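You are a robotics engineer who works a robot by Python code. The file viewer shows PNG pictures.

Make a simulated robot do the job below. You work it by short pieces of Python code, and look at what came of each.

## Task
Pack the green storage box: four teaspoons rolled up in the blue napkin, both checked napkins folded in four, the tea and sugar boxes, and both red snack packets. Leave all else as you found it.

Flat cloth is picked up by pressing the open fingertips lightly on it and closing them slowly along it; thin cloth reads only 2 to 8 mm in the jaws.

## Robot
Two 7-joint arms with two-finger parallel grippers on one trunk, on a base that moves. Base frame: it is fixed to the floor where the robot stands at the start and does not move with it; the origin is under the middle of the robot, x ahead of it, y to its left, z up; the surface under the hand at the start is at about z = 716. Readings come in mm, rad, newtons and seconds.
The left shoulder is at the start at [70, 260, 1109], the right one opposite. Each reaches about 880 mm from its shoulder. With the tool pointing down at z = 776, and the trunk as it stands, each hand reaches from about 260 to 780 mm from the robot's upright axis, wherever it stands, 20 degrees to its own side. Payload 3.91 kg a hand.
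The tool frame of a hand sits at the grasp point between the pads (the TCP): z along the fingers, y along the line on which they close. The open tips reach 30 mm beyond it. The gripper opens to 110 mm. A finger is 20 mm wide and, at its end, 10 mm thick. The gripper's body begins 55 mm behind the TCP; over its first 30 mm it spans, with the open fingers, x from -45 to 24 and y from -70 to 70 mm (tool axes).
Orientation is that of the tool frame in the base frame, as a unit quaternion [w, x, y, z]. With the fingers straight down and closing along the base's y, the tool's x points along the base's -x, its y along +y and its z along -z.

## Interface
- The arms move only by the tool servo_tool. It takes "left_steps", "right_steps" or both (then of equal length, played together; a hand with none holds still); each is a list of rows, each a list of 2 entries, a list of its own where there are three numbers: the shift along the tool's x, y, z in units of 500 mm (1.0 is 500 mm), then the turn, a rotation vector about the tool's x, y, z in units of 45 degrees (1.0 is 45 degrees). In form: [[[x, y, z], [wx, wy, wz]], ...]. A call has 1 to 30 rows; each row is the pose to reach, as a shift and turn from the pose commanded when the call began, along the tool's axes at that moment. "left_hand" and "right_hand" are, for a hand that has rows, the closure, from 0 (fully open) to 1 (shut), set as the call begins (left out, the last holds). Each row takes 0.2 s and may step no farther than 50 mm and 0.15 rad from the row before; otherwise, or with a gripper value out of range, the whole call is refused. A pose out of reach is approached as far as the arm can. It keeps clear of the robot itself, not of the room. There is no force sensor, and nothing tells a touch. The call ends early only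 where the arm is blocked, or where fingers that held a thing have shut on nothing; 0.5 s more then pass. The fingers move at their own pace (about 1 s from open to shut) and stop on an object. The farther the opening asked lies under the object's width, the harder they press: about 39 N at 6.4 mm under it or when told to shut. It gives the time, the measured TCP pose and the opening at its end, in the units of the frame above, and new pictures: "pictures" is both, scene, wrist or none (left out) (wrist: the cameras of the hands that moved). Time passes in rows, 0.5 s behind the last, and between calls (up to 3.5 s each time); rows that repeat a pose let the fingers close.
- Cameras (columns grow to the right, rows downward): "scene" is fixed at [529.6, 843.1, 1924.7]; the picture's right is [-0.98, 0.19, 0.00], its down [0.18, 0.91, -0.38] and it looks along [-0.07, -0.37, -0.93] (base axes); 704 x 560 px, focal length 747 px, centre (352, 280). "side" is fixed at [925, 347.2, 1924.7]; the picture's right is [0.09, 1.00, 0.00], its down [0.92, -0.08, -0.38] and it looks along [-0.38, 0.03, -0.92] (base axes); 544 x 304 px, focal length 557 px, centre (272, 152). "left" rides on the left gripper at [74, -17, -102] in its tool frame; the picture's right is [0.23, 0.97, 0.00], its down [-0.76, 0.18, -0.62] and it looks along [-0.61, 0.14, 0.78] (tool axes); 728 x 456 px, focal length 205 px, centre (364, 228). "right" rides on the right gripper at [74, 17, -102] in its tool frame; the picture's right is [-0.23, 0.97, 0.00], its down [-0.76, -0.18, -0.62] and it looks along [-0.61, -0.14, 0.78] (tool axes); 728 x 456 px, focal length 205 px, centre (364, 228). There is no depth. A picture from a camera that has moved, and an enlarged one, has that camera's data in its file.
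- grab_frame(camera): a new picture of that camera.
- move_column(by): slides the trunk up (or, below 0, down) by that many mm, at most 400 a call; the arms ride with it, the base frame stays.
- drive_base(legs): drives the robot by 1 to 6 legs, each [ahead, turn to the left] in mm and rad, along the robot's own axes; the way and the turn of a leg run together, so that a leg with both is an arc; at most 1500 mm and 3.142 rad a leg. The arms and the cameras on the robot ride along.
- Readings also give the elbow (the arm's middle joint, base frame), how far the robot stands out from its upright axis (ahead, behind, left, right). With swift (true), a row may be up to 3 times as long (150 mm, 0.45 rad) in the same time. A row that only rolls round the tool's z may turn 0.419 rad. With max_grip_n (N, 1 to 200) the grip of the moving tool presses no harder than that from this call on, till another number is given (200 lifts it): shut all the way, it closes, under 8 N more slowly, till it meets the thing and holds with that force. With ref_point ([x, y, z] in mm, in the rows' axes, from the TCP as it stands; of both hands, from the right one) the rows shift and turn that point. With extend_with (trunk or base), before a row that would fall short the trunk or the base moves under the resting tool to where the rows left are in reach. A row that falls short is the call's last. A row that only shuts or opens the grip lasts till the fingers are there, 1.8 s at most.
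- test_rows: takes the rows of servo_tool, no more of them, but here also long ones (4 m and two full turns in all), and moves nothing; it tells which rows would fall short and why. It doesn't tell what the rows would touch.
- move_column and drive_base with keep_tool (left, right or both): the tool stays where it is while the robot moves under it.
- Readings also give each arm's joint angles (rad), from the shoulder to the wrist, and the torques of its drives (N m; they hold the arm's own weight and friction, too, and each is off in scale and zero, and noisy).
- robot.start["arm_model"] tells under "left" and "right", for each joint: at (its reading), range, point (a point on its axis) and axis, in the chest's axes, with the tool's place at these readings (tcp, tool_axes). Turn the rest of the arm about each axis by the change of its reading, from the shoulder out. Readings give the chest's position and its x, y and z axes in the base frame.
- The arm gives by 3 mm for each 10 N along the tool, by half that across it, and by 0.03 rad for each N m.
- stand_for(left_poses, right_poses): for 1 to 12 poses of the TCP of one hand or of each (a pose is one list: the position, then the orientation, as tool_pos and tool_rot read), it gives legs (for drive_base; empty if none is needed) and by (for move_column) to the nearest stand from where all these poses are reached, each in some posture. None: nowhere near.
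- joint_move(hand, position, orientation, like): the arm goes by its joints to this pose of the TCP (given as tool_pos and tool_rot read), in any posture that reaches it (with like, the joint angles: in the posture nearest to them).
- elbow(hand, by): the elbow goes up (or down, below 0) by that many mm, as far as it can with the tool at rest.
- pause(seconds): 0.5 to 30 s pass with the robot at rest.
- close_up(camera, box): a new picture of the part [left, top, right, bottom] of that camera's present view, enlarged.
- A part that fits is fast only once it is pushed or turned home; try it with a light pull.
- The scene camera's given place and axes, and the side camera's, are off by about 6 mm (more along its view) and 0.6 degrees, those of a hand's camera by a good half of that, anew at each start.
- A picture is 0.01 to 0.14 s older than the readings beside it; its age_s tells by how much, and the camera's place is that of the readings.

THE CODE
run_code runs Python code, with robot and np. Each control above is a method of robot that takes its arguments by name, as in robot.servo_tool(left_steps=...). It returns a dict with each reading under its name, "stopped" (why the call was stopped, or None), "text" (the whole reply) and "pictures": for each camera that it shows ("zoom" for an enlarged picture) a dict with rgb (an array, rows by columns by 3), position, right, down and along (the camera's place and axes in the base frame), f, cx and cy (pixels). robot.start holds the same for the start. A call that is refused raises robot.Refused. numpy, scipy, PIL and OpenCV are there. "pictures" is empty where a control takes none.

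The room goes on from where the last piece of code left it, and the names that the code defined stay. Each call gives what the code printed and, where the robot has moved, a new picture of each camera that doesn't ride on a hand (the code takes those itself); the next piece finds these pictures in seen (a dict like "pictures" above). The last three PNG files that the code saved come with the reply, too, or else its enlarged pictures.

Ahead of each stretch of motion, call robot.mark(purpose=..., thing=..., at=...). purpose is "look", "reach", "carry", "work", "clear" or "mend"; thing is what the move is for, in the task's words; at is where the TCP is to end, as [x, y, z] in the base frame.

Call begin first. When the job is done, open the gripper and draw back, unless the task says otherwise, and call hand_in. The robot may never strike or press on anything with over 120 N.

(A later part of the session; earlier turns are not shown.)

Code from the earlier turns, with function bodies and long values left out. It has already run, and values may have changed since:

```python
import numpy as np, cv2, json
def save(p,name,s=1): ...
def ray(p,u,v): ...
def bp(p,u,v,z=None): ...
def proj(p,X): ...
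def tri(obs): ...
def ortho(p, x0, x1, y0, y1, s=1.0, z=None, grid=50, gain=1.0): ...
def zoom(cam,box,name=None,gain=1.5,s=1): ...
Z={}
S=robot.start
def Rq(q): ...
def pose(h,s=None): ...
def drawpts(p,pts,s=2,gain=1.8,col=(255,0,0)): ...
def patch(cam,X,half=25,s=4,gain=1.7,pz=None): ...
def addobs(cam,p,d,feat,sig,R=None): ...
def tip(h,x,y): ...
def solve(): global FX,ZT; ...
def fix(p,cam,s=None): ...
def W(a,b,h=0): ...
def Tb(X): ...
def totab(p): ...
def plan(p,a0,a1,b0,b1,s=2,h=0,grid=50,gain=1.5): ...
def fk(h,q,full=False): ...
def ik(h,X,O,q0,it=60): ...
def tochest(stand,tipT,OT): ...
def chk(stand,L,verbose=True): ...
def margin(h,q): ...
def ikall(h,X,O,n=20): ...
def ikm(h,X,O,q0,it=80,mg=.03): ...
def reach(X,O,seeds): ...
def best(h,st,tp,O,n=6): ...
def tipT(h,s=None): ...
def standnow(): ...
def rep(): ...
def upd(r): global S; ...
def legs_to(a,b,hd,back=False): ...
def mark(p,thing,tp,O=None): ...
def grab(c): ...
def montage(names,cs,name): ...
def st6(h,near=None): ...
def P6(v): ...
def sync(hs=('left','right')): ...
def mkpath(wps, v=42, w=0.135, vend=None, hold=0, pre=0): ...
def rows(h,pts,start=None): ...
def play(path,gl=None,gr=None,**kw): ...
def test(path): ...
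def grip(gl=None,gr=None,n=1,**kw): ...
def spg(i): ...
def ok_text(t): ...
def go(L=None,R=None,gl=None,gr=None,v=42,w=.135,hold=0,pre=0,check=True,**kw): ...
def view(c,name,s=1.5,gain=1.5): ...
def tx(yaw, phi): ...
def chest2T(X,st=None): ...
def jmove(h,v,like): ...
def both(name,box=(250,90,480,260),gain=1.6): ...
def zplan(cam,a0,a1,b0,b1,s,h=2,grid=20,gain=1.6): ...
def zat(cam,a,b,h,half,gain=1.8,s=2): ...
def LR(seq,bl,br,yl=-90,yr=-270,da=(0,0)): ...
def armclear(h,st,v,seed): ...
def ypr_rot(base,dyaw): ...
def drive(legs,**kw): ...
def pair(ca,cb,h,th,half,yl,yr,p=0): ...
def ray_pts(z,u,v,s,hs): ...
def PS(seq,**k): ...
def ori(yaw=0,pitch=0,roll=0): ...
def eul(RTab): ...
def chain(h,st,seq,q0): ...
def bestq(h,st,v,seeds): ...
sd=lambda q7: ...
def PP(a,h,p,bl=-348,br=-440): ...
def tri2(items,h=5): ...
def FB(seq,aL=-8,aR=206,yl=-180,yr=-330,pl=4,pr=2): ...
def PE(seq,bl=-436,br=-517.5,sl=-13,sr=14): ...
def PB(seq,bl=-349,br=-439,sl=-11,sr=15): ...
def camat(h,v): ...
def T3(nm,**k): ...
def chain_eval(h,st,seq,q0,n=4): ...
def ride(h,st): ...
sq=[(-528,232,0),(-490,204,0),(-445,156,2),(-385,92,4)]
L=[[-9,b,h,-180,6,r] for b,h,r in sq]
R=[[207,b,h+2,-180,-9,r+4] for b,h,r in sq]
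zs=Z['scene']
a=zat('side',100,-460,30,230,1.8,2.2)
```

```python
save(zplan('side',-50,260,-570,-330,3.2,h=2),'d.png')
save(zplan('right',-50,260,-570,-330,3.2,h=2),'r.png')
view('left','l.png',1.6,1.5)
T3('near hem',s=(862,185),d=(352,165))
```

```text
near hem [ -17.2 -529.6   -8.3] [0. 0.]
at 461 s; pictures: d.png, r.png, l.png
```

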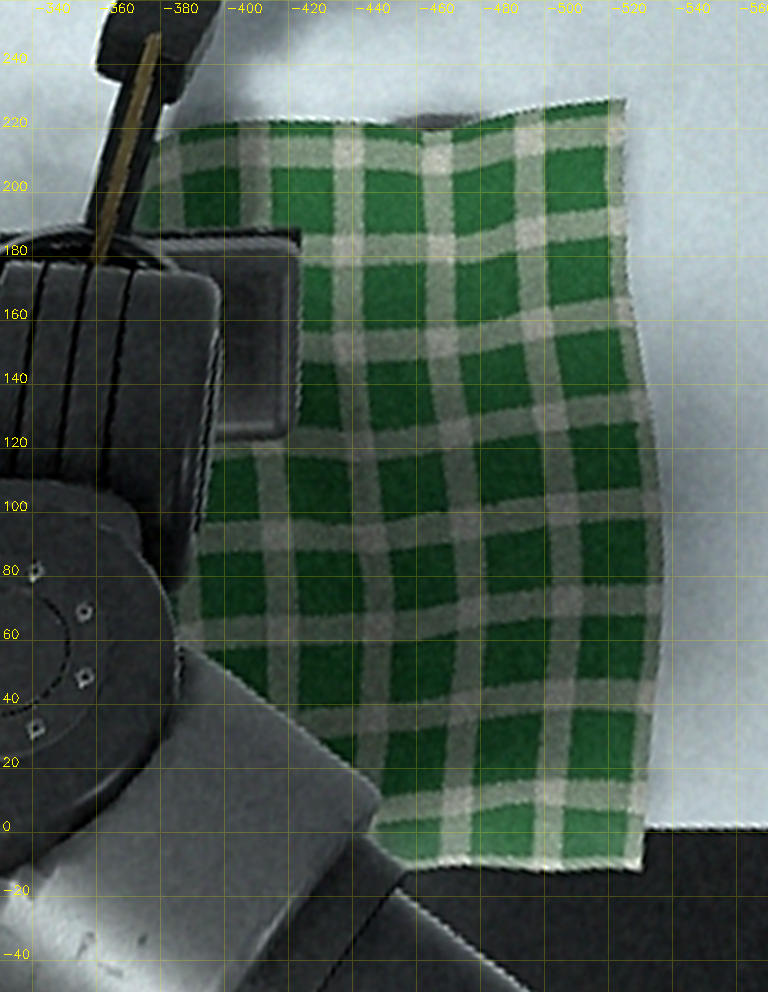

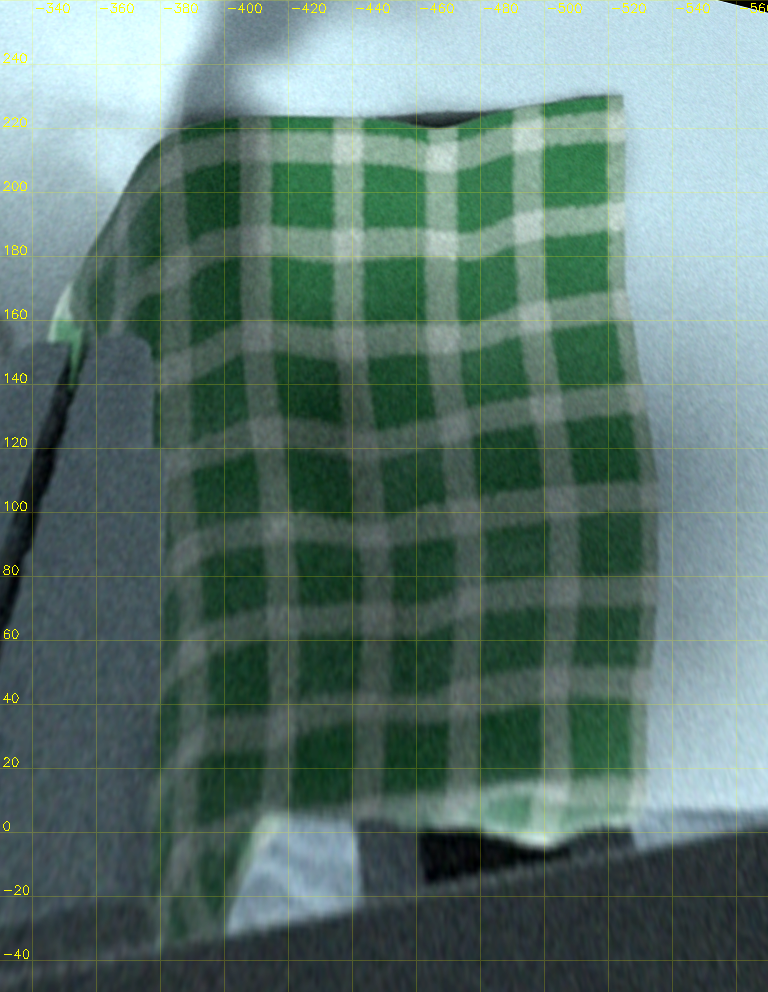

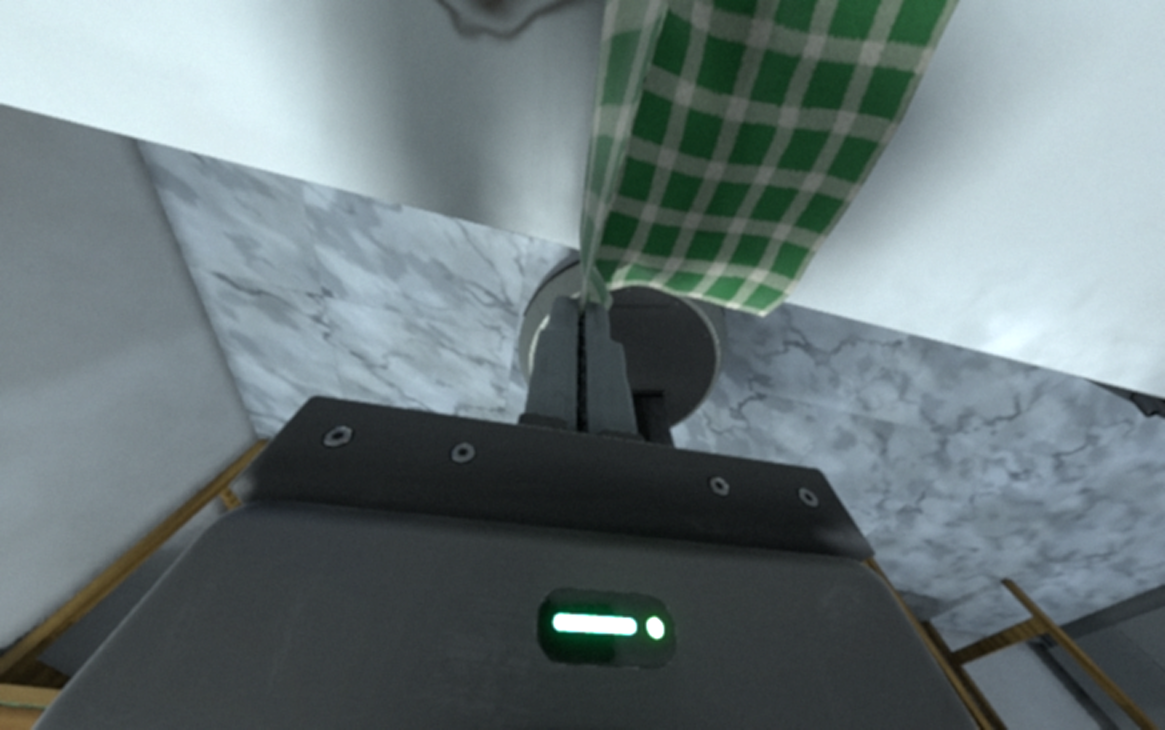

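```python
sq=[(-425,91,5,0),(-470,68,8,1),(-504,34,11,2),(-518,12,12,2.5)]
L=[[-9+d,b,h,-180,6,r] for b,h,r,d in sq]; R=[[207+d*1.3,b+1.2*d,h+1,-180,-9,r*1.6] for b,h,r,d in sq]
mark('work','green checked napkin',(100,-517,12))
go(L=L,R=R,v=[34,32,26,18]); rep()
save(zplan('side',-50,260,-570,-330,3.2,h=3),'d.png')
save(zplan('scene',-50,260,-570,-330,3.2,h=3),'s.png')
save(zat('right',205,-510,8,60,1.6,1.6),'r.png')
```

```text
t 462.9 stopped None stand [-376.8 -561.5   13.7 1051.5]
  left tip [  -6.  -517.6   11.9] ypr [-179.7    6.2   12. ] gap 1.8 cmd-meas [-0.5 -0.4  0.1] q [ 1.86 -0.39 -1.98  1.85 -1.24  0.1   0.39]
  right tip [ 210.3 -515.    13.5] ypr [-179.8   -9.3   19.3] gap 1.8 cmd-meas [-0.2  0.1 -0.4] q [ 1.73  0.33 -2.07  1.44 -0.82  0.41 -0.09]
at 463 s; pictures: scene, side, d.png, s.png, r.png
```

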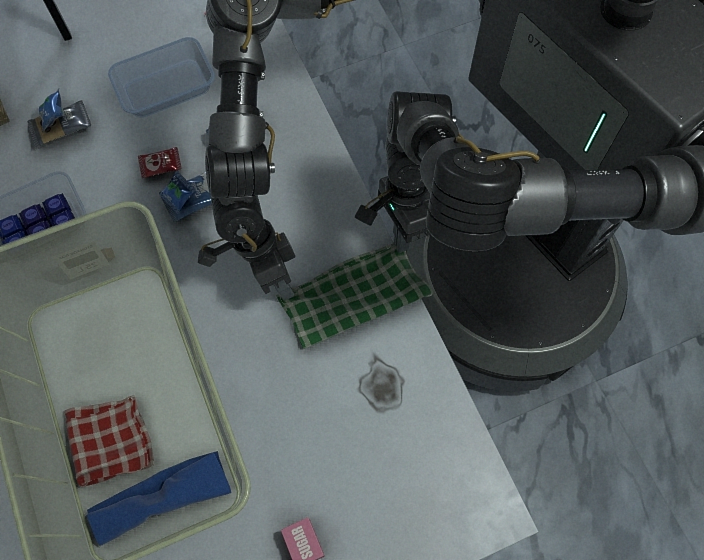

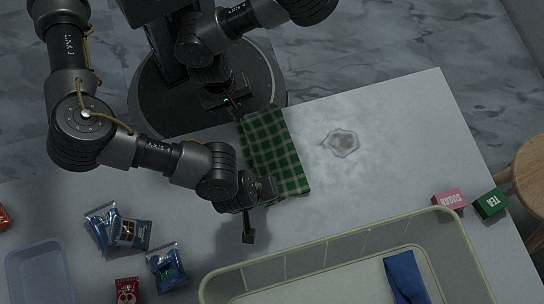

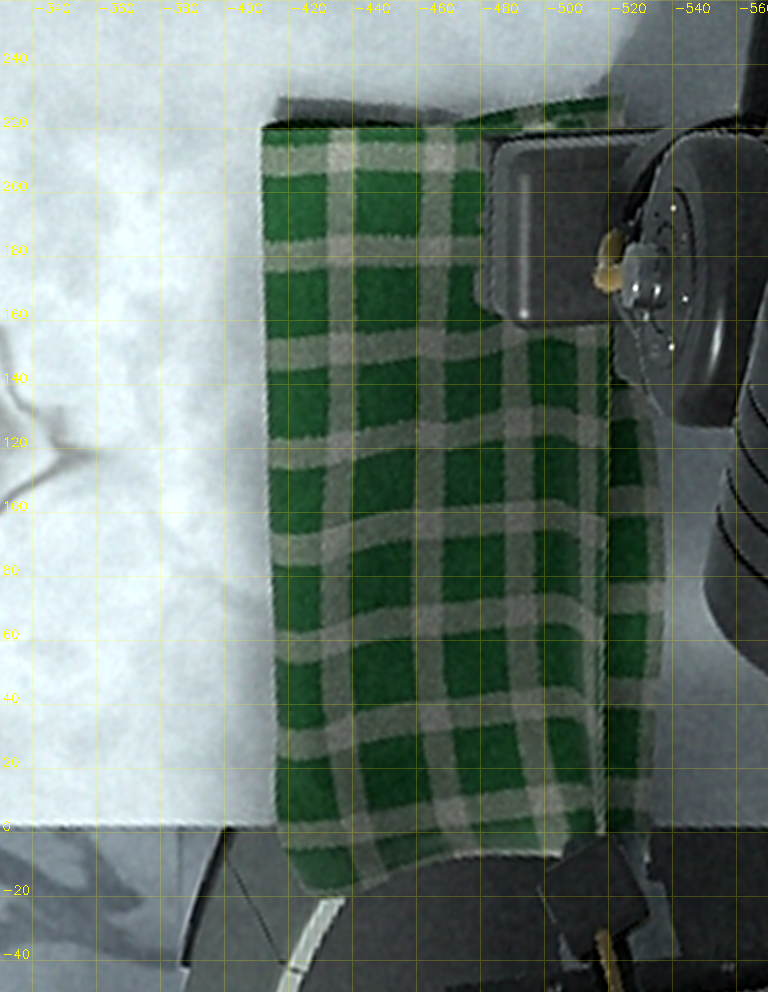

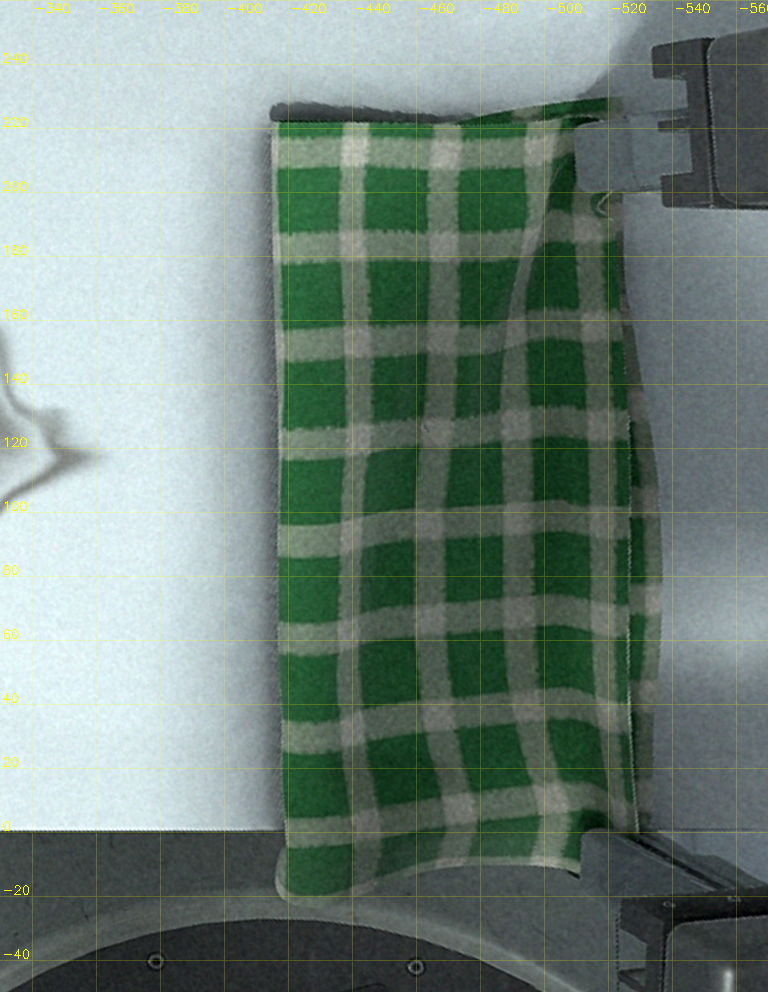

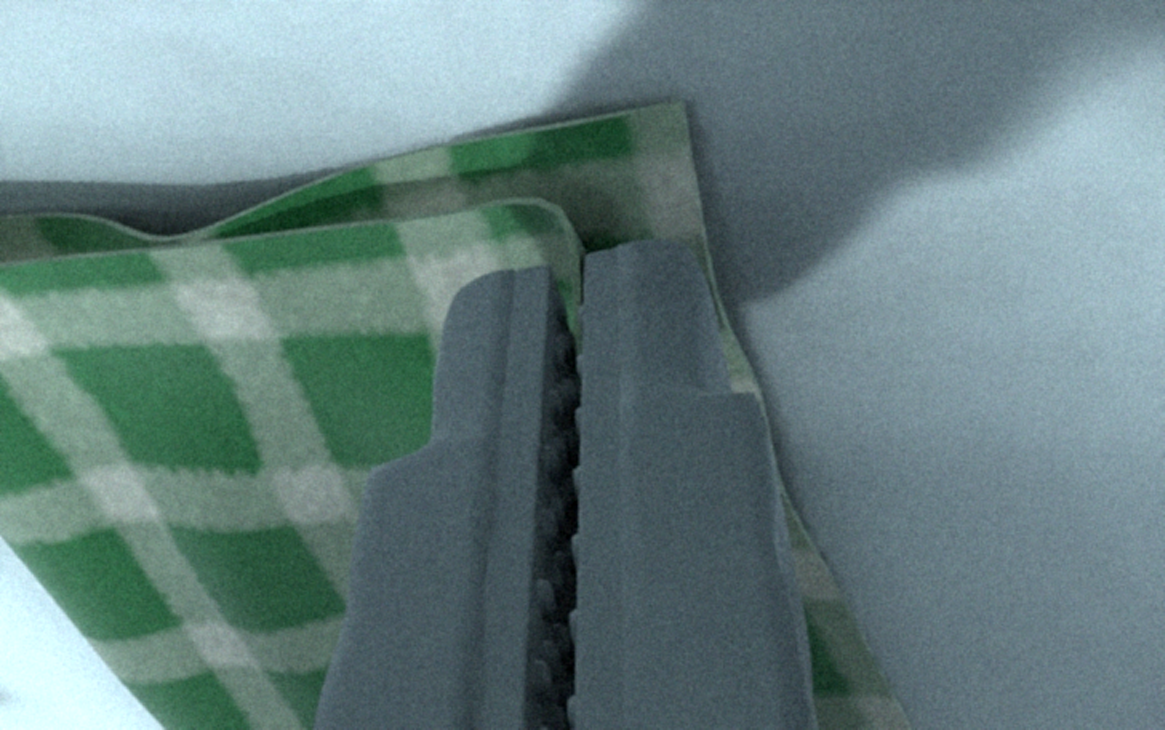

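```python
mark('clear','green checked napkin',(100,-530,110))
grip(gl=28,gr=28)
go(L=[[-6,-522,28,-180,6,11],[10,-500,120,-165,10,0]],R=[[211,-520,30,-180,-9,19],[190,-560,120,-200,0,16]],v=[16,45]); rep()
save(zplan('side',-50,260,-570,-330,3.2,h=3),'d.png')
save(zplan('scene',-50,260,-570,-330,3.2,h=3),'s.png')
```

```text
t 465.4 stopped None stand [-376.5 -561.7   13.7 1050.6]
  left tip [  10.5 -500.2  119.9] ypr [-165.1   10.     0.2] gap 27.8 cmd-meas [-0.5  0.2  0.1] q [ 2.03 -0.11 -1.77  2.06 -1.21  0.13  0.62]
  right tip [ 191.  -560.   120.3] ypr [1.6e+02 1.0e-01 1.6e+01] gap 27.8 cmd-meas [-0.9 -0.  -0.3] q [ 1.95  0.48 -1.95  1.77 -1.01  0.29  0.37]
at 465 s; pictures: scene, side, d.png, s.png
```

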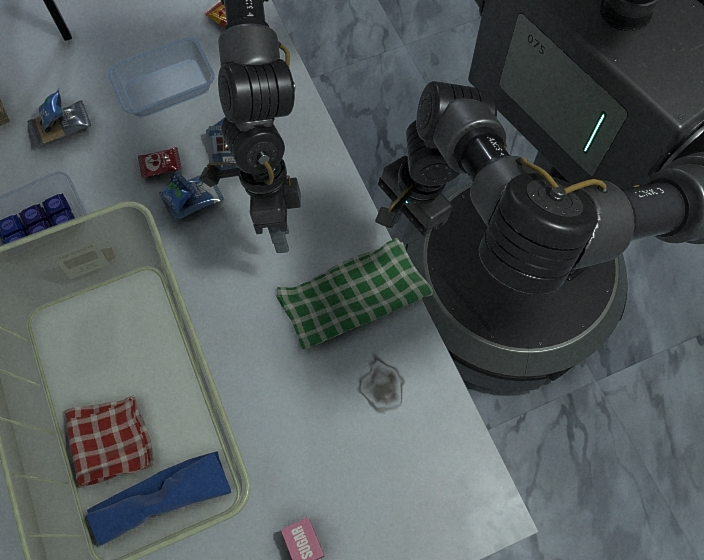

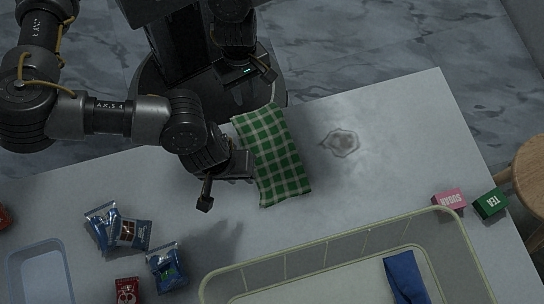

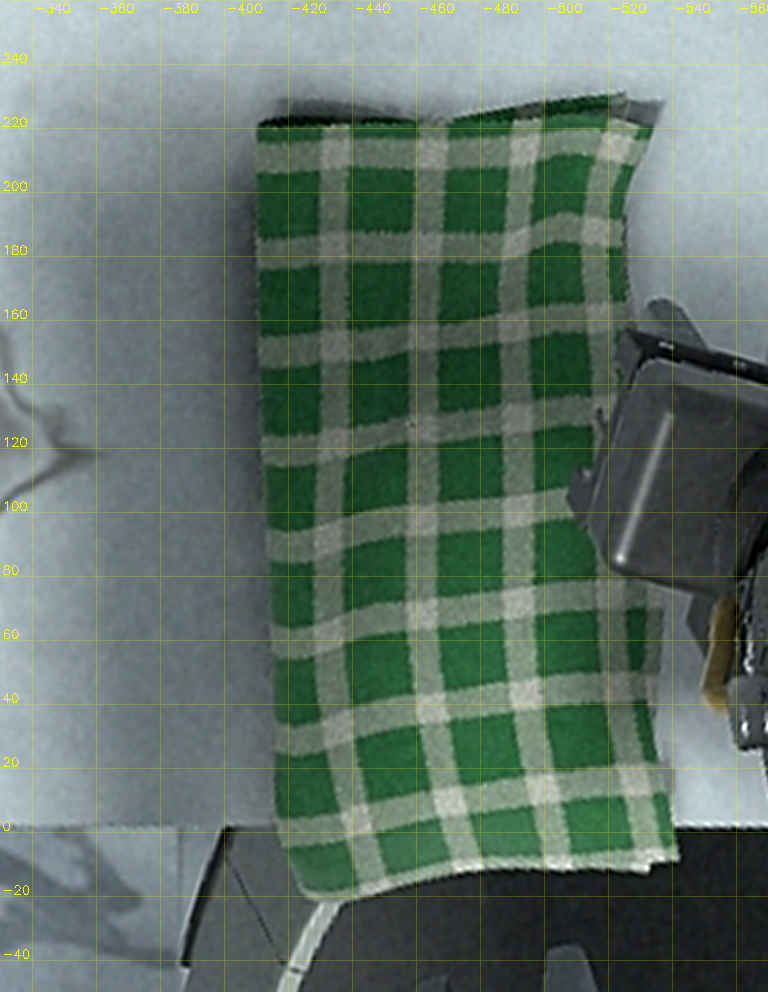

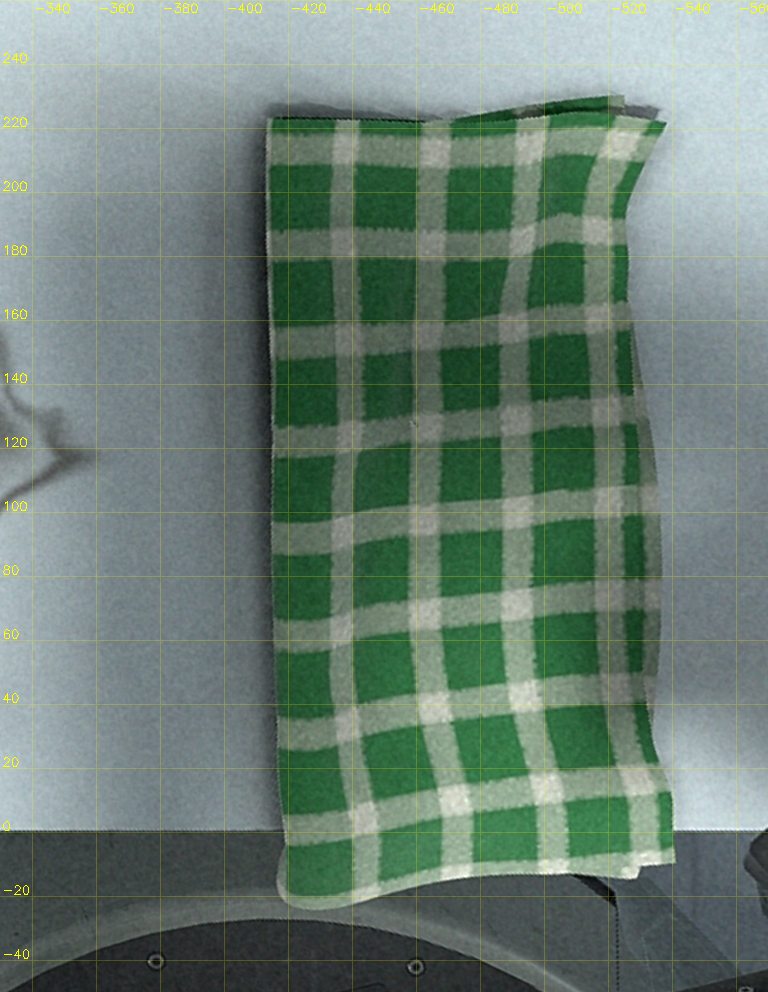

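```python
seq=[(-40,22,60),(-4,2.5,61),(-45,62,50),(-88,150,30),(-92,205,16),(-48,172,8),(25,118,10),(88,88,15),(164,82,21),(120,104,26),(70,88,38),(28,50,52),(4,14,60),(-40,14,60),(10,115,42)]
for dh in (-4,-8,-14,-20):
    s0=standnow(); cd=np.radians(s0[2]+dh/2); st=np.array([s0[0]-203*np.cos(cd),s0[1]-203*np.sin(cd),s0[2]+dh,920])
    d=PB(seq,-435,-517,-11,18)
    EL,ML,Q=chain_eval('left',st,[[0,-450,120,-120,25,-8]]+d['L'],S['left_joint angles']); ER,MR,Q2=chain_eval('right',st,[[0,-520,120,-240,25,16]]+d['R'],S['right_joint angles'])
    print(st.round(0),'\n L',EL,ML,'\n R',ER,MR)
```

```text
[-575. -603.   10.  920.] 
 L [0.3, 0.3, 0.1, 0.0, 0.0, 0.0, 0.0, 0.0, 0.0, 0.2, 0.0, 0.0, 0.0, 0.1, 0.2, 0.0] [0.27, 0.19, 0.33, 0.22, 0.23, 0.14, 0.13, 0.22, 0.33, 0.29, 0.4, 0.48, 0.48, 0.35, 0.2, 0.44] 
 R [0.0, 0.1, 0.0, 0.0, 0.0, 0.0, 0.0, 0.0, 0.0, 0.0, 0.0, 0.0, 0.0, 0.1, 0.0, 0.1] [0.3, 0.03, 0.15, 0.24, 0.36, 0.36, 0.38, 0.45, 0.52, 0.43, 0.52, 0.53, 0.44, 0.23, 0.04, 0.4]
[-577. -596.    6.  920.] 
 L [0.0, 0.2, 0.1, 0.0, 0.0, 0.0, 0.0, 0.0, 0.0, 0.1, 0.0, 0.0, 0.0, 0.0, 0.1, 0.0] [0.25, 0.13, 0.28, 0.16, 0.23, 0.15, 0.14, 0.23, 0.33, 0.44, 0.42, 0.49, 0.42, 0.3, 0.14, 0.43] 
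 R [0.0, 0.0, 0.0, 0.0, 0.0, 0.0, 0.0, 0.0, 0.0, 0.0, 0.0, 0.0, 0.0, 0.0, 0.0, 0.1] [0.33, 0.03, 0.18, 0.22, 0.29, 0.28, 0.3, 0.38, 0.43, 0.32, 0.45, 0.52, 0.43, 0.26, 0.03, 0.36]
[-578. -586.   -0.  920.] 
 L [0.0, 1.8, 0.1, 0.0, 0.0, 0.0, 0.0, 0.0, 0.0, 0.0, 0.0, 0.0, 0.0, 0.1, 0.1, 0.1] [0.21, 0.03, 0.19, 0.06, 0.22, 0.22, 0.22, 0.3, 0.39, 0.46, 0.47, 0.52, 0.32, 0.21, 0.04, 0.38] 
 R [0.0, 0.0, 0.0, 0.0, 0.0, 0.0, 0.0, 0.0, 0.0, 0.1, 0.0, 0.0, 0.0, 0.0, 0.0, 0.1] [0.36, 0.1, 0.26, 0.23, 0.26, 0.22, 0.24, 0.33, 0.29, 0.09, 0.32, 0.44, 0.41, 0.31, 0.05, 0.31]
[-579. -575.   -6.  920.] 
 L [0.0, 22.0, 0.2, 11.2, 0.0, 0.0, 0.0, 0.0, 0.0, 0.0, 0.0, 0.0, 0.1, 0.1, 20.9, 0.1] [0.17, 0.03, 0.05, 0.03, 0.07, 0.08, 0.03, 0.03, 0.03, 0.03, 0.06, 0.06, 0.03, 0.03, 0.03, 0.2] 
 R [0.0, 0.0, 0.0, 0.0, 0.0, 0.0, 0.0, 0.0, 0.1, 11.9, 0.0, 0.0, 0.0, 0.0, 0.0, 0.0] [0.33, 0.19, 0.24, 0.29, 0.27, 0.22, 0.23, 0.22, 0.11, 0.03, 0.1, 0.16, 0.08, 0.03, 0.03, 0.29]
at 465 s; pictures: none, as the robot has not moved
```

```python
mark('reach','green checked napkin',(-45,-476,28))
drive([[-203,-0.134]])
L=[[-110,-490,145,-125,32,-6],[-48,-430,160,-90,58,-11]]
R=[[-30,-610,145,-240,30,16],[-46,-530,160,-270,58,18]]
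go(L=L,R=R,gl=50,gr=50,v=48)
upd(robot.move_column(by=-130)); sync(); rep()
a=zat('left',-10,-440,2,60,1.8,1.6); zl=Z['left']; save(a,'l.png')
a=zat('right',-10,-515,2,60,1.6,1.6); zr=Z['right']; save(a,'r.png')
a=zat('scene',-10,-476,2,80,1.6,1.7); zs=Z['scene']; save(a,'s.png')
```

```text
t 467.6 stopped None stand [-572.4 -594.3    6.2 1050.5]
  left tip [-181.  -584.1  119.6] ypr [-172.5   10.    -1.2] gap 27.8 cmd-meas [-0. -0.  0.] q [ 2.03 -0.1  -1.77  2.06 -1.21  0.12  0.62]
  right tip [  -9.8 -667.6  119.7] ypr [152.1   2.3  15.8] gap 27.8 cmd-meas [0. 0. 0.] q [ 1.94  0.48 -1.95  1.77 -1.01  0.29  0.37]
t 472.9 stopped None stand [-573.1 -594.1    6.2  921.1]
  left tip [ -48.1 -429.4   30.8] ypr [-89.9  58.1 -10.9] gap 49.8 cmd-meas [ 0. -0.  0.] q [ 1.98  0.31 -2.07  2.42 -1.23 -1.02  1.9 ]
  right tip [ -46.5 -530.2   31.1] ypr [90.  57.9 18. ] gap 49.8 cmd-meas [-0. -0.  0.] q [ 2.15 -0.26 -2.18  2.24 -1.31 -0.82  2.55]
at 473 s; pictures: scene, side, l.png, r.png, s.png
```

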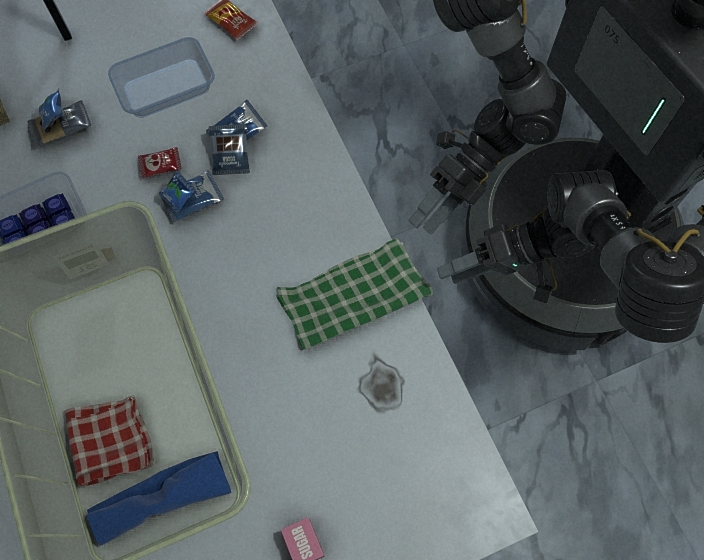

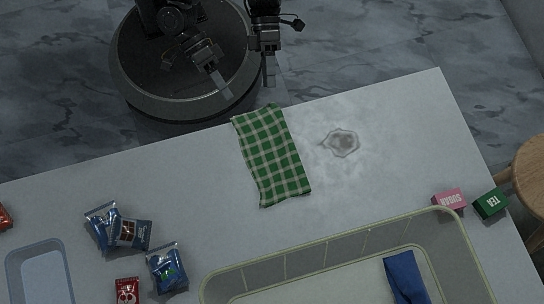

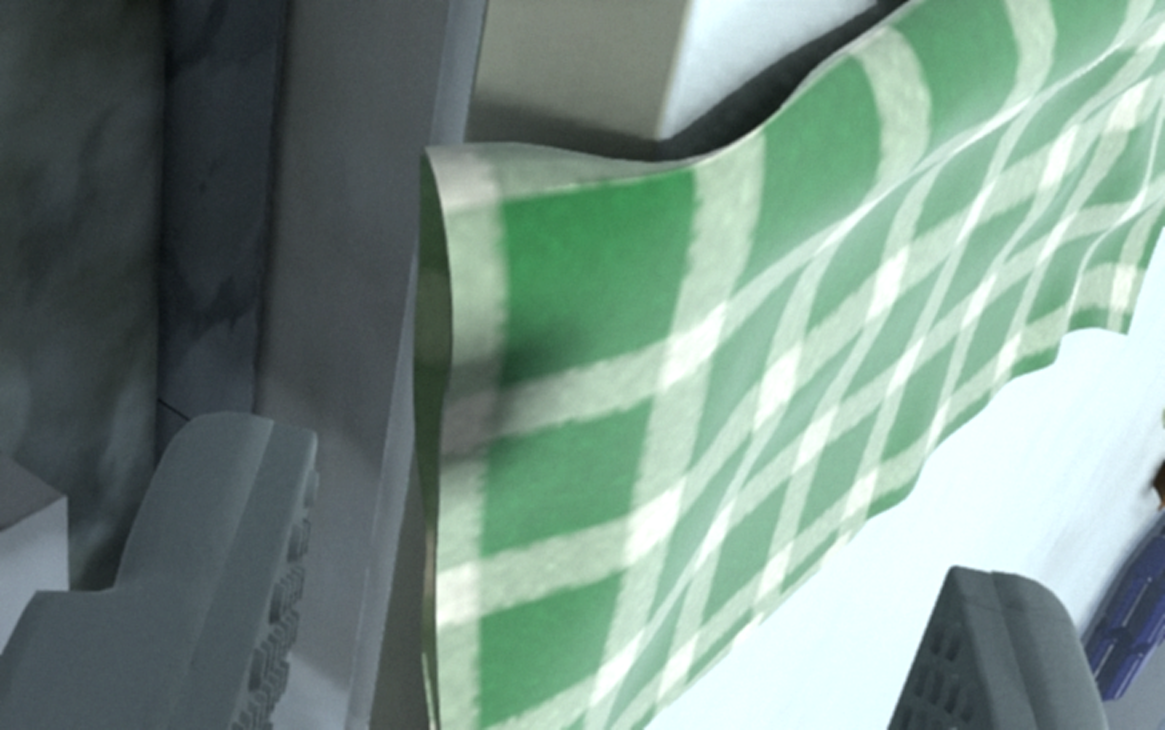

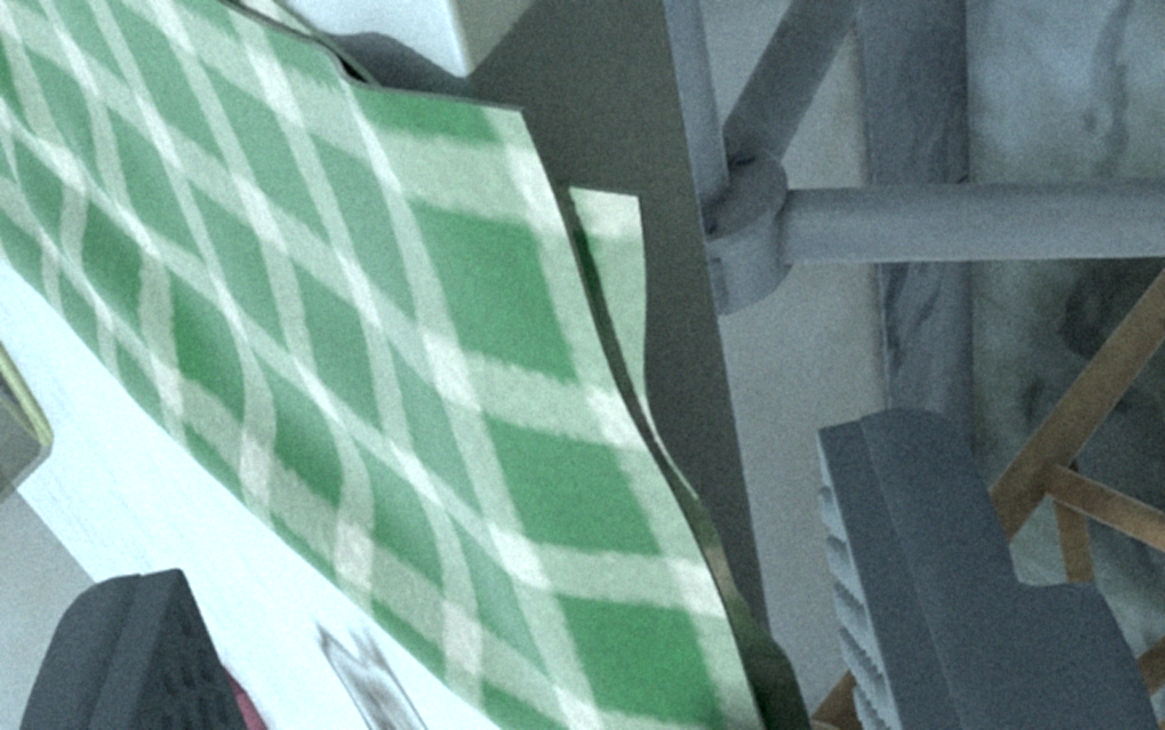

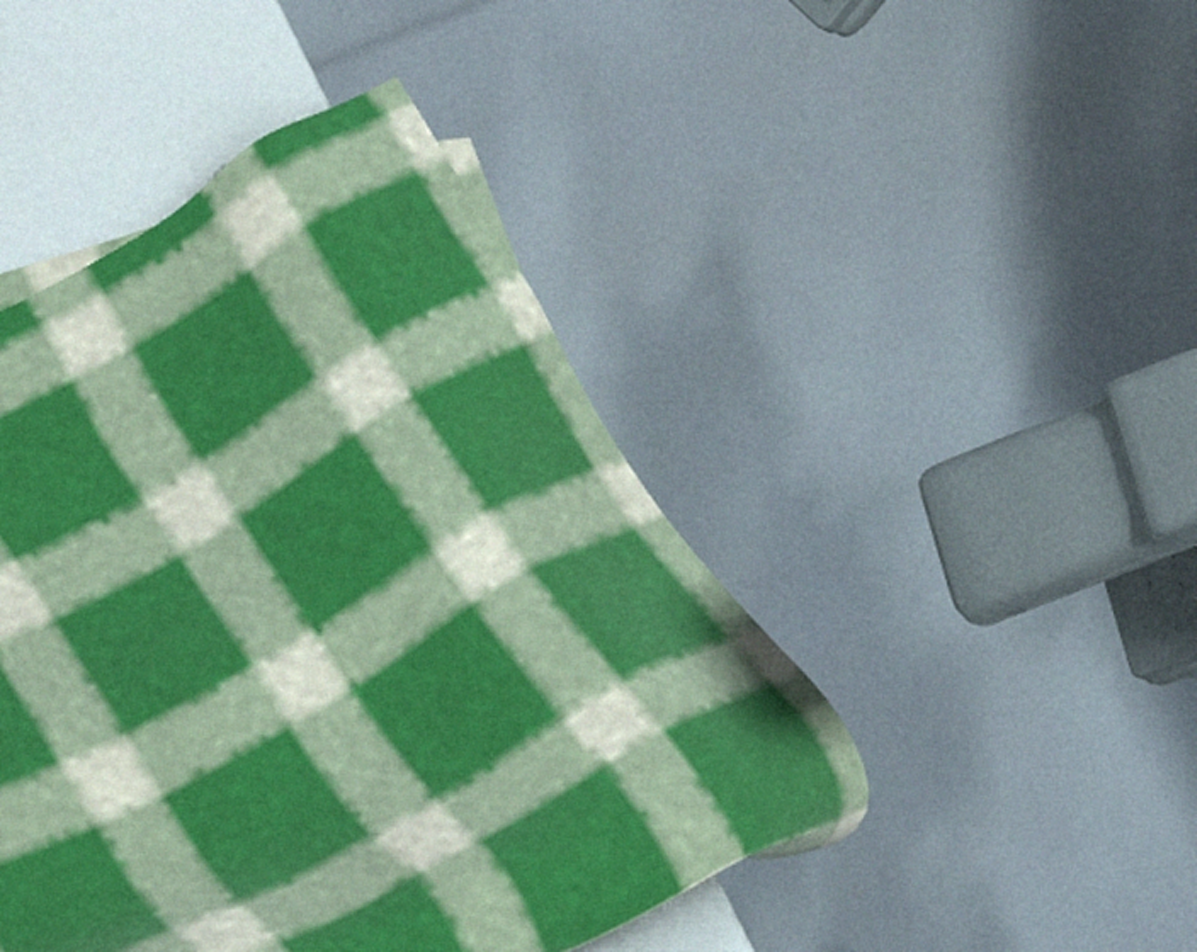

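```python
T3('top corner',r=(521,110),s=(398,78))
T3('bot corner',r=(638,197),s=(470,138))
T3('w1 edge',r=(625,415),s=(536,297))
T3('w2 edge',r=(712,585),s=(641,487),l=(438,598))
T3('w3 edge',s=(770,642),l=(440,430))
T3('fold end',s=(860,825),l=(428,150))
```

```text
top corner [  -9.4 -542.8    1. ] [1.5 1.5]
bot corner [ -16.1 -533.    -5. ] [1.4 1.4]
w1 edge [-1.260e+01 -5.063e+02 -4.000e-01] [1.9 1.9]
w2 edge [ -14.8 -476.4   -6.2] [2.1 1.7 1.1]
w3 edge [ -22.2 -448.    -6.1] [0.8 0.8]
fold end [ -23.  -420.3  -11.8] [1.7 1.7]
at 473 s; pictures: none, as the robot has not moved
```

```python
mark('reach','green checked napkin',(-3,-478,5),ori(-90,61,0))
L=[[-30,-432,9,-90,60,-11],[-12,-434,2,-90,61,-11],[-4,-435,3,-90,61,-11]]
R=[[-30,-527,14,-270,61,16],[-10,-523,7,-270,62,15],[-1.7,-521,6.8,-270,62,14]]
go(L=L,R=R,v=[26,18,10],hold=1); rep()
save(zat('right',-5,-521,4,45,1.6,1.6),'r0.png')
grip(gl=0,gr=0,max_grip_n=14); rep()
save(zat('left',-5,-436,2,45,1.8,1.6),'l.png'); save(zat('right',-5,-521,4,45,1.6,1.6),'r.png')
```

```text
t 474.6 stopped None stand [-573.  -593.9    6.2  921.1]
  left tip [  -4.4 -434.3    2.5] ypr [-90.1  60.7 -11.2] gap 49.8 cmd-meas [ 0.3 -0.8  0.4] q [ 1.74  0.47 -1.92  2.24 -0.94 -1.1   1.31]
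  right tip [  -2.2 -520.9    6.6] ypr [90.1 61.8 14.2] gap 49.8 cmd-meas [ 0.4 -0.   0.2] q [ 2.05 -0.29 -2.26  2.04 -1.29 -0.85  2.44]
t 478.0 stopped None stand [-573.2 -594.2    6.2  921.1]
  left tip [  -4.9 -435.4    2.6] ypr [-90.2  60.7 -11.3] gap 8.6 cmd-meas [0.8 0.2 0.3] q [ 1.74  0.47 -1.92  2.24 -0.94 -1.09  1.31]
  right tip [  -2.  -520.7    6.5] ypr [90.3 62.  14.2] gap 2.2 cmd-meas [ 0.3 -0.2  0.4] q [ 2.04 -0.3  -2.27  2.04 -1.3  -0.85  2.44]
at 478 s; pictures: scene, side, r0.png, l.png, r.png
```

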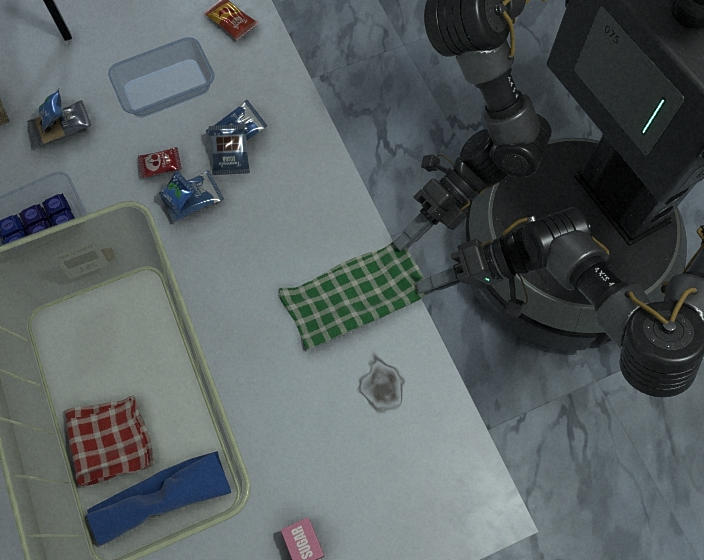

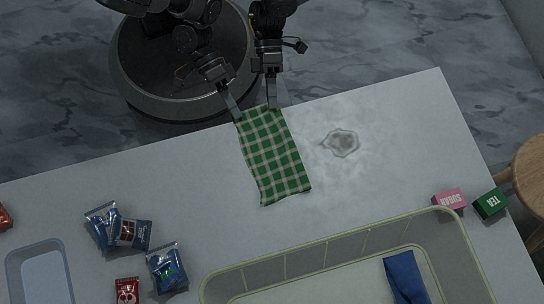

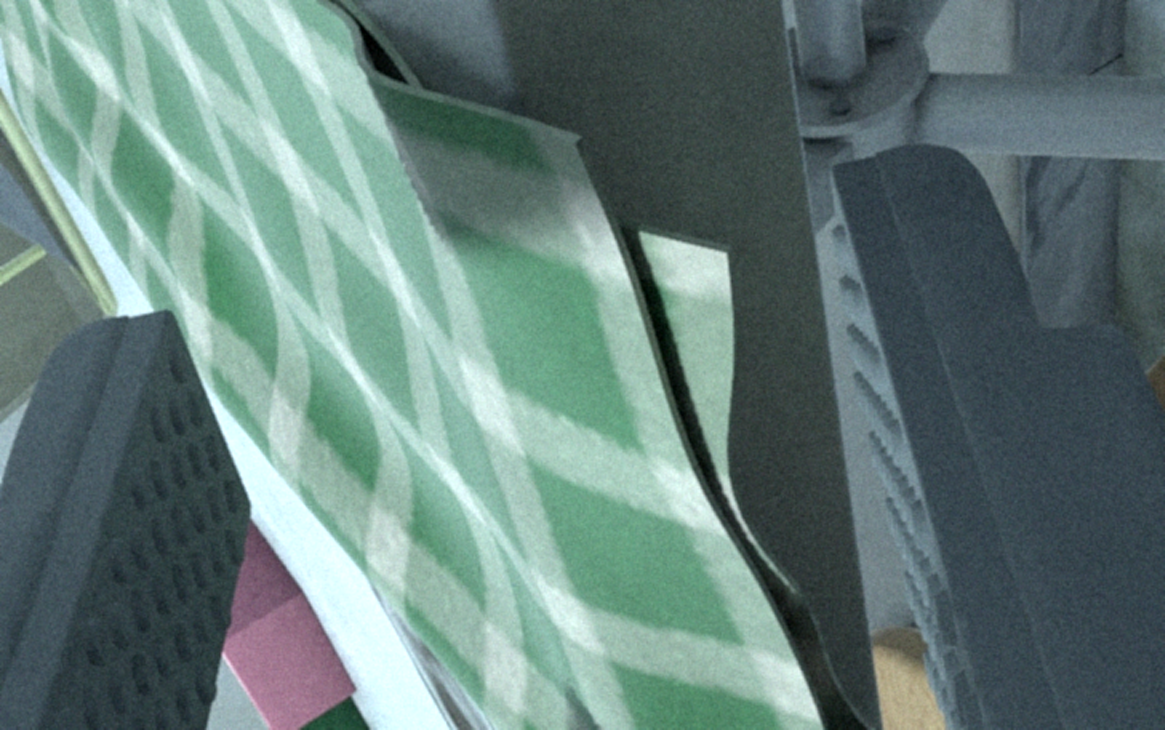

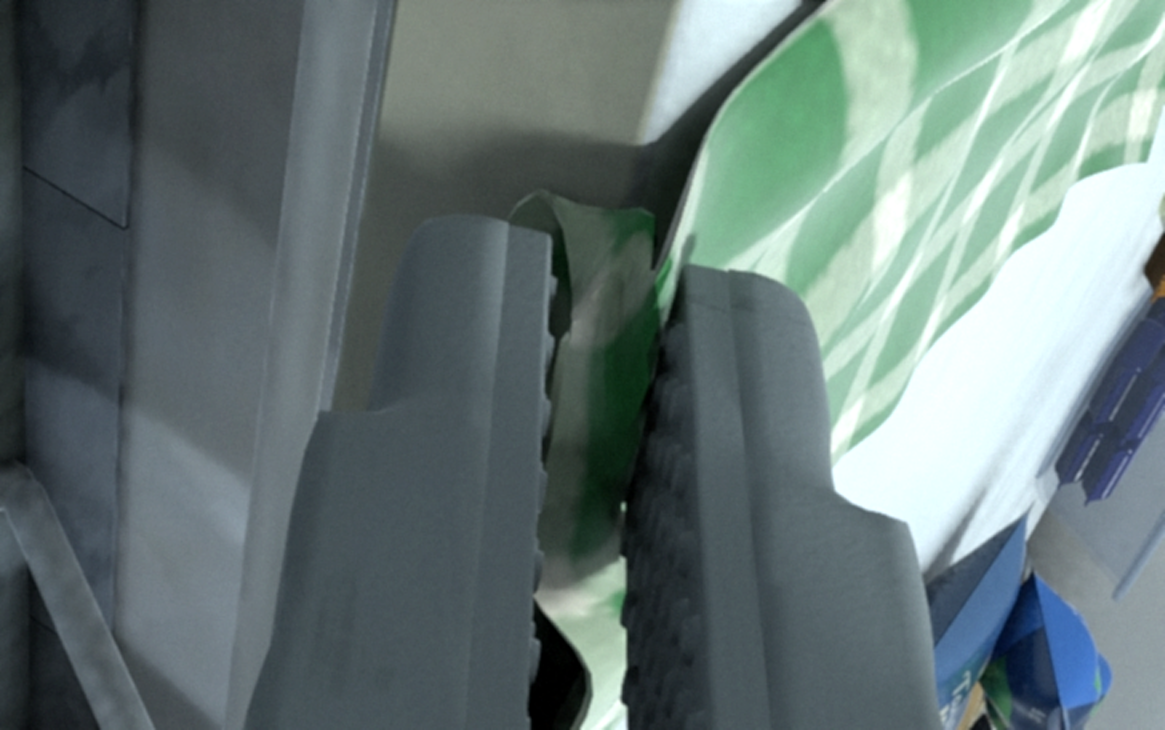

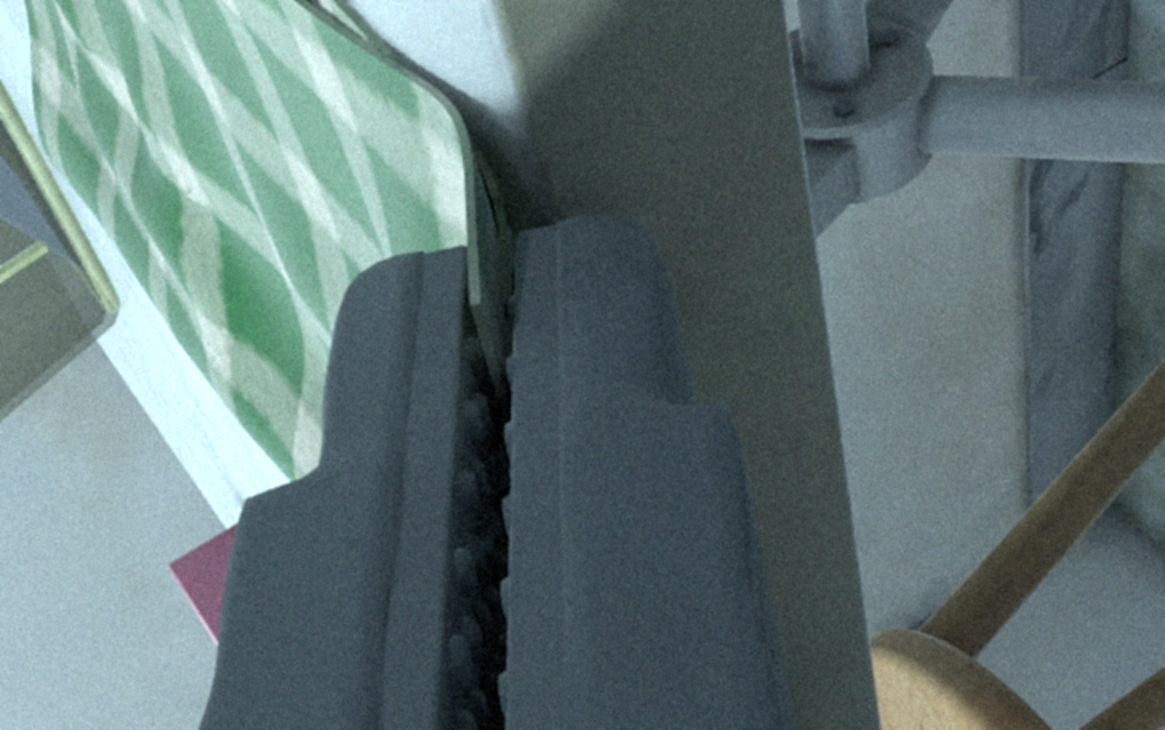

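```python
save(zplan('scene',-50,260,-570,-330,3.2,h=3),'s.png')
save(zat('scene',-5,-460,2,60,1.6,1.7),'s2.png')
save(zat('right',-5,-450,0,60,1.6,1.6),'r.png')
```

```text
at 478 s; pictures: s.png, s2.png, r.png
```

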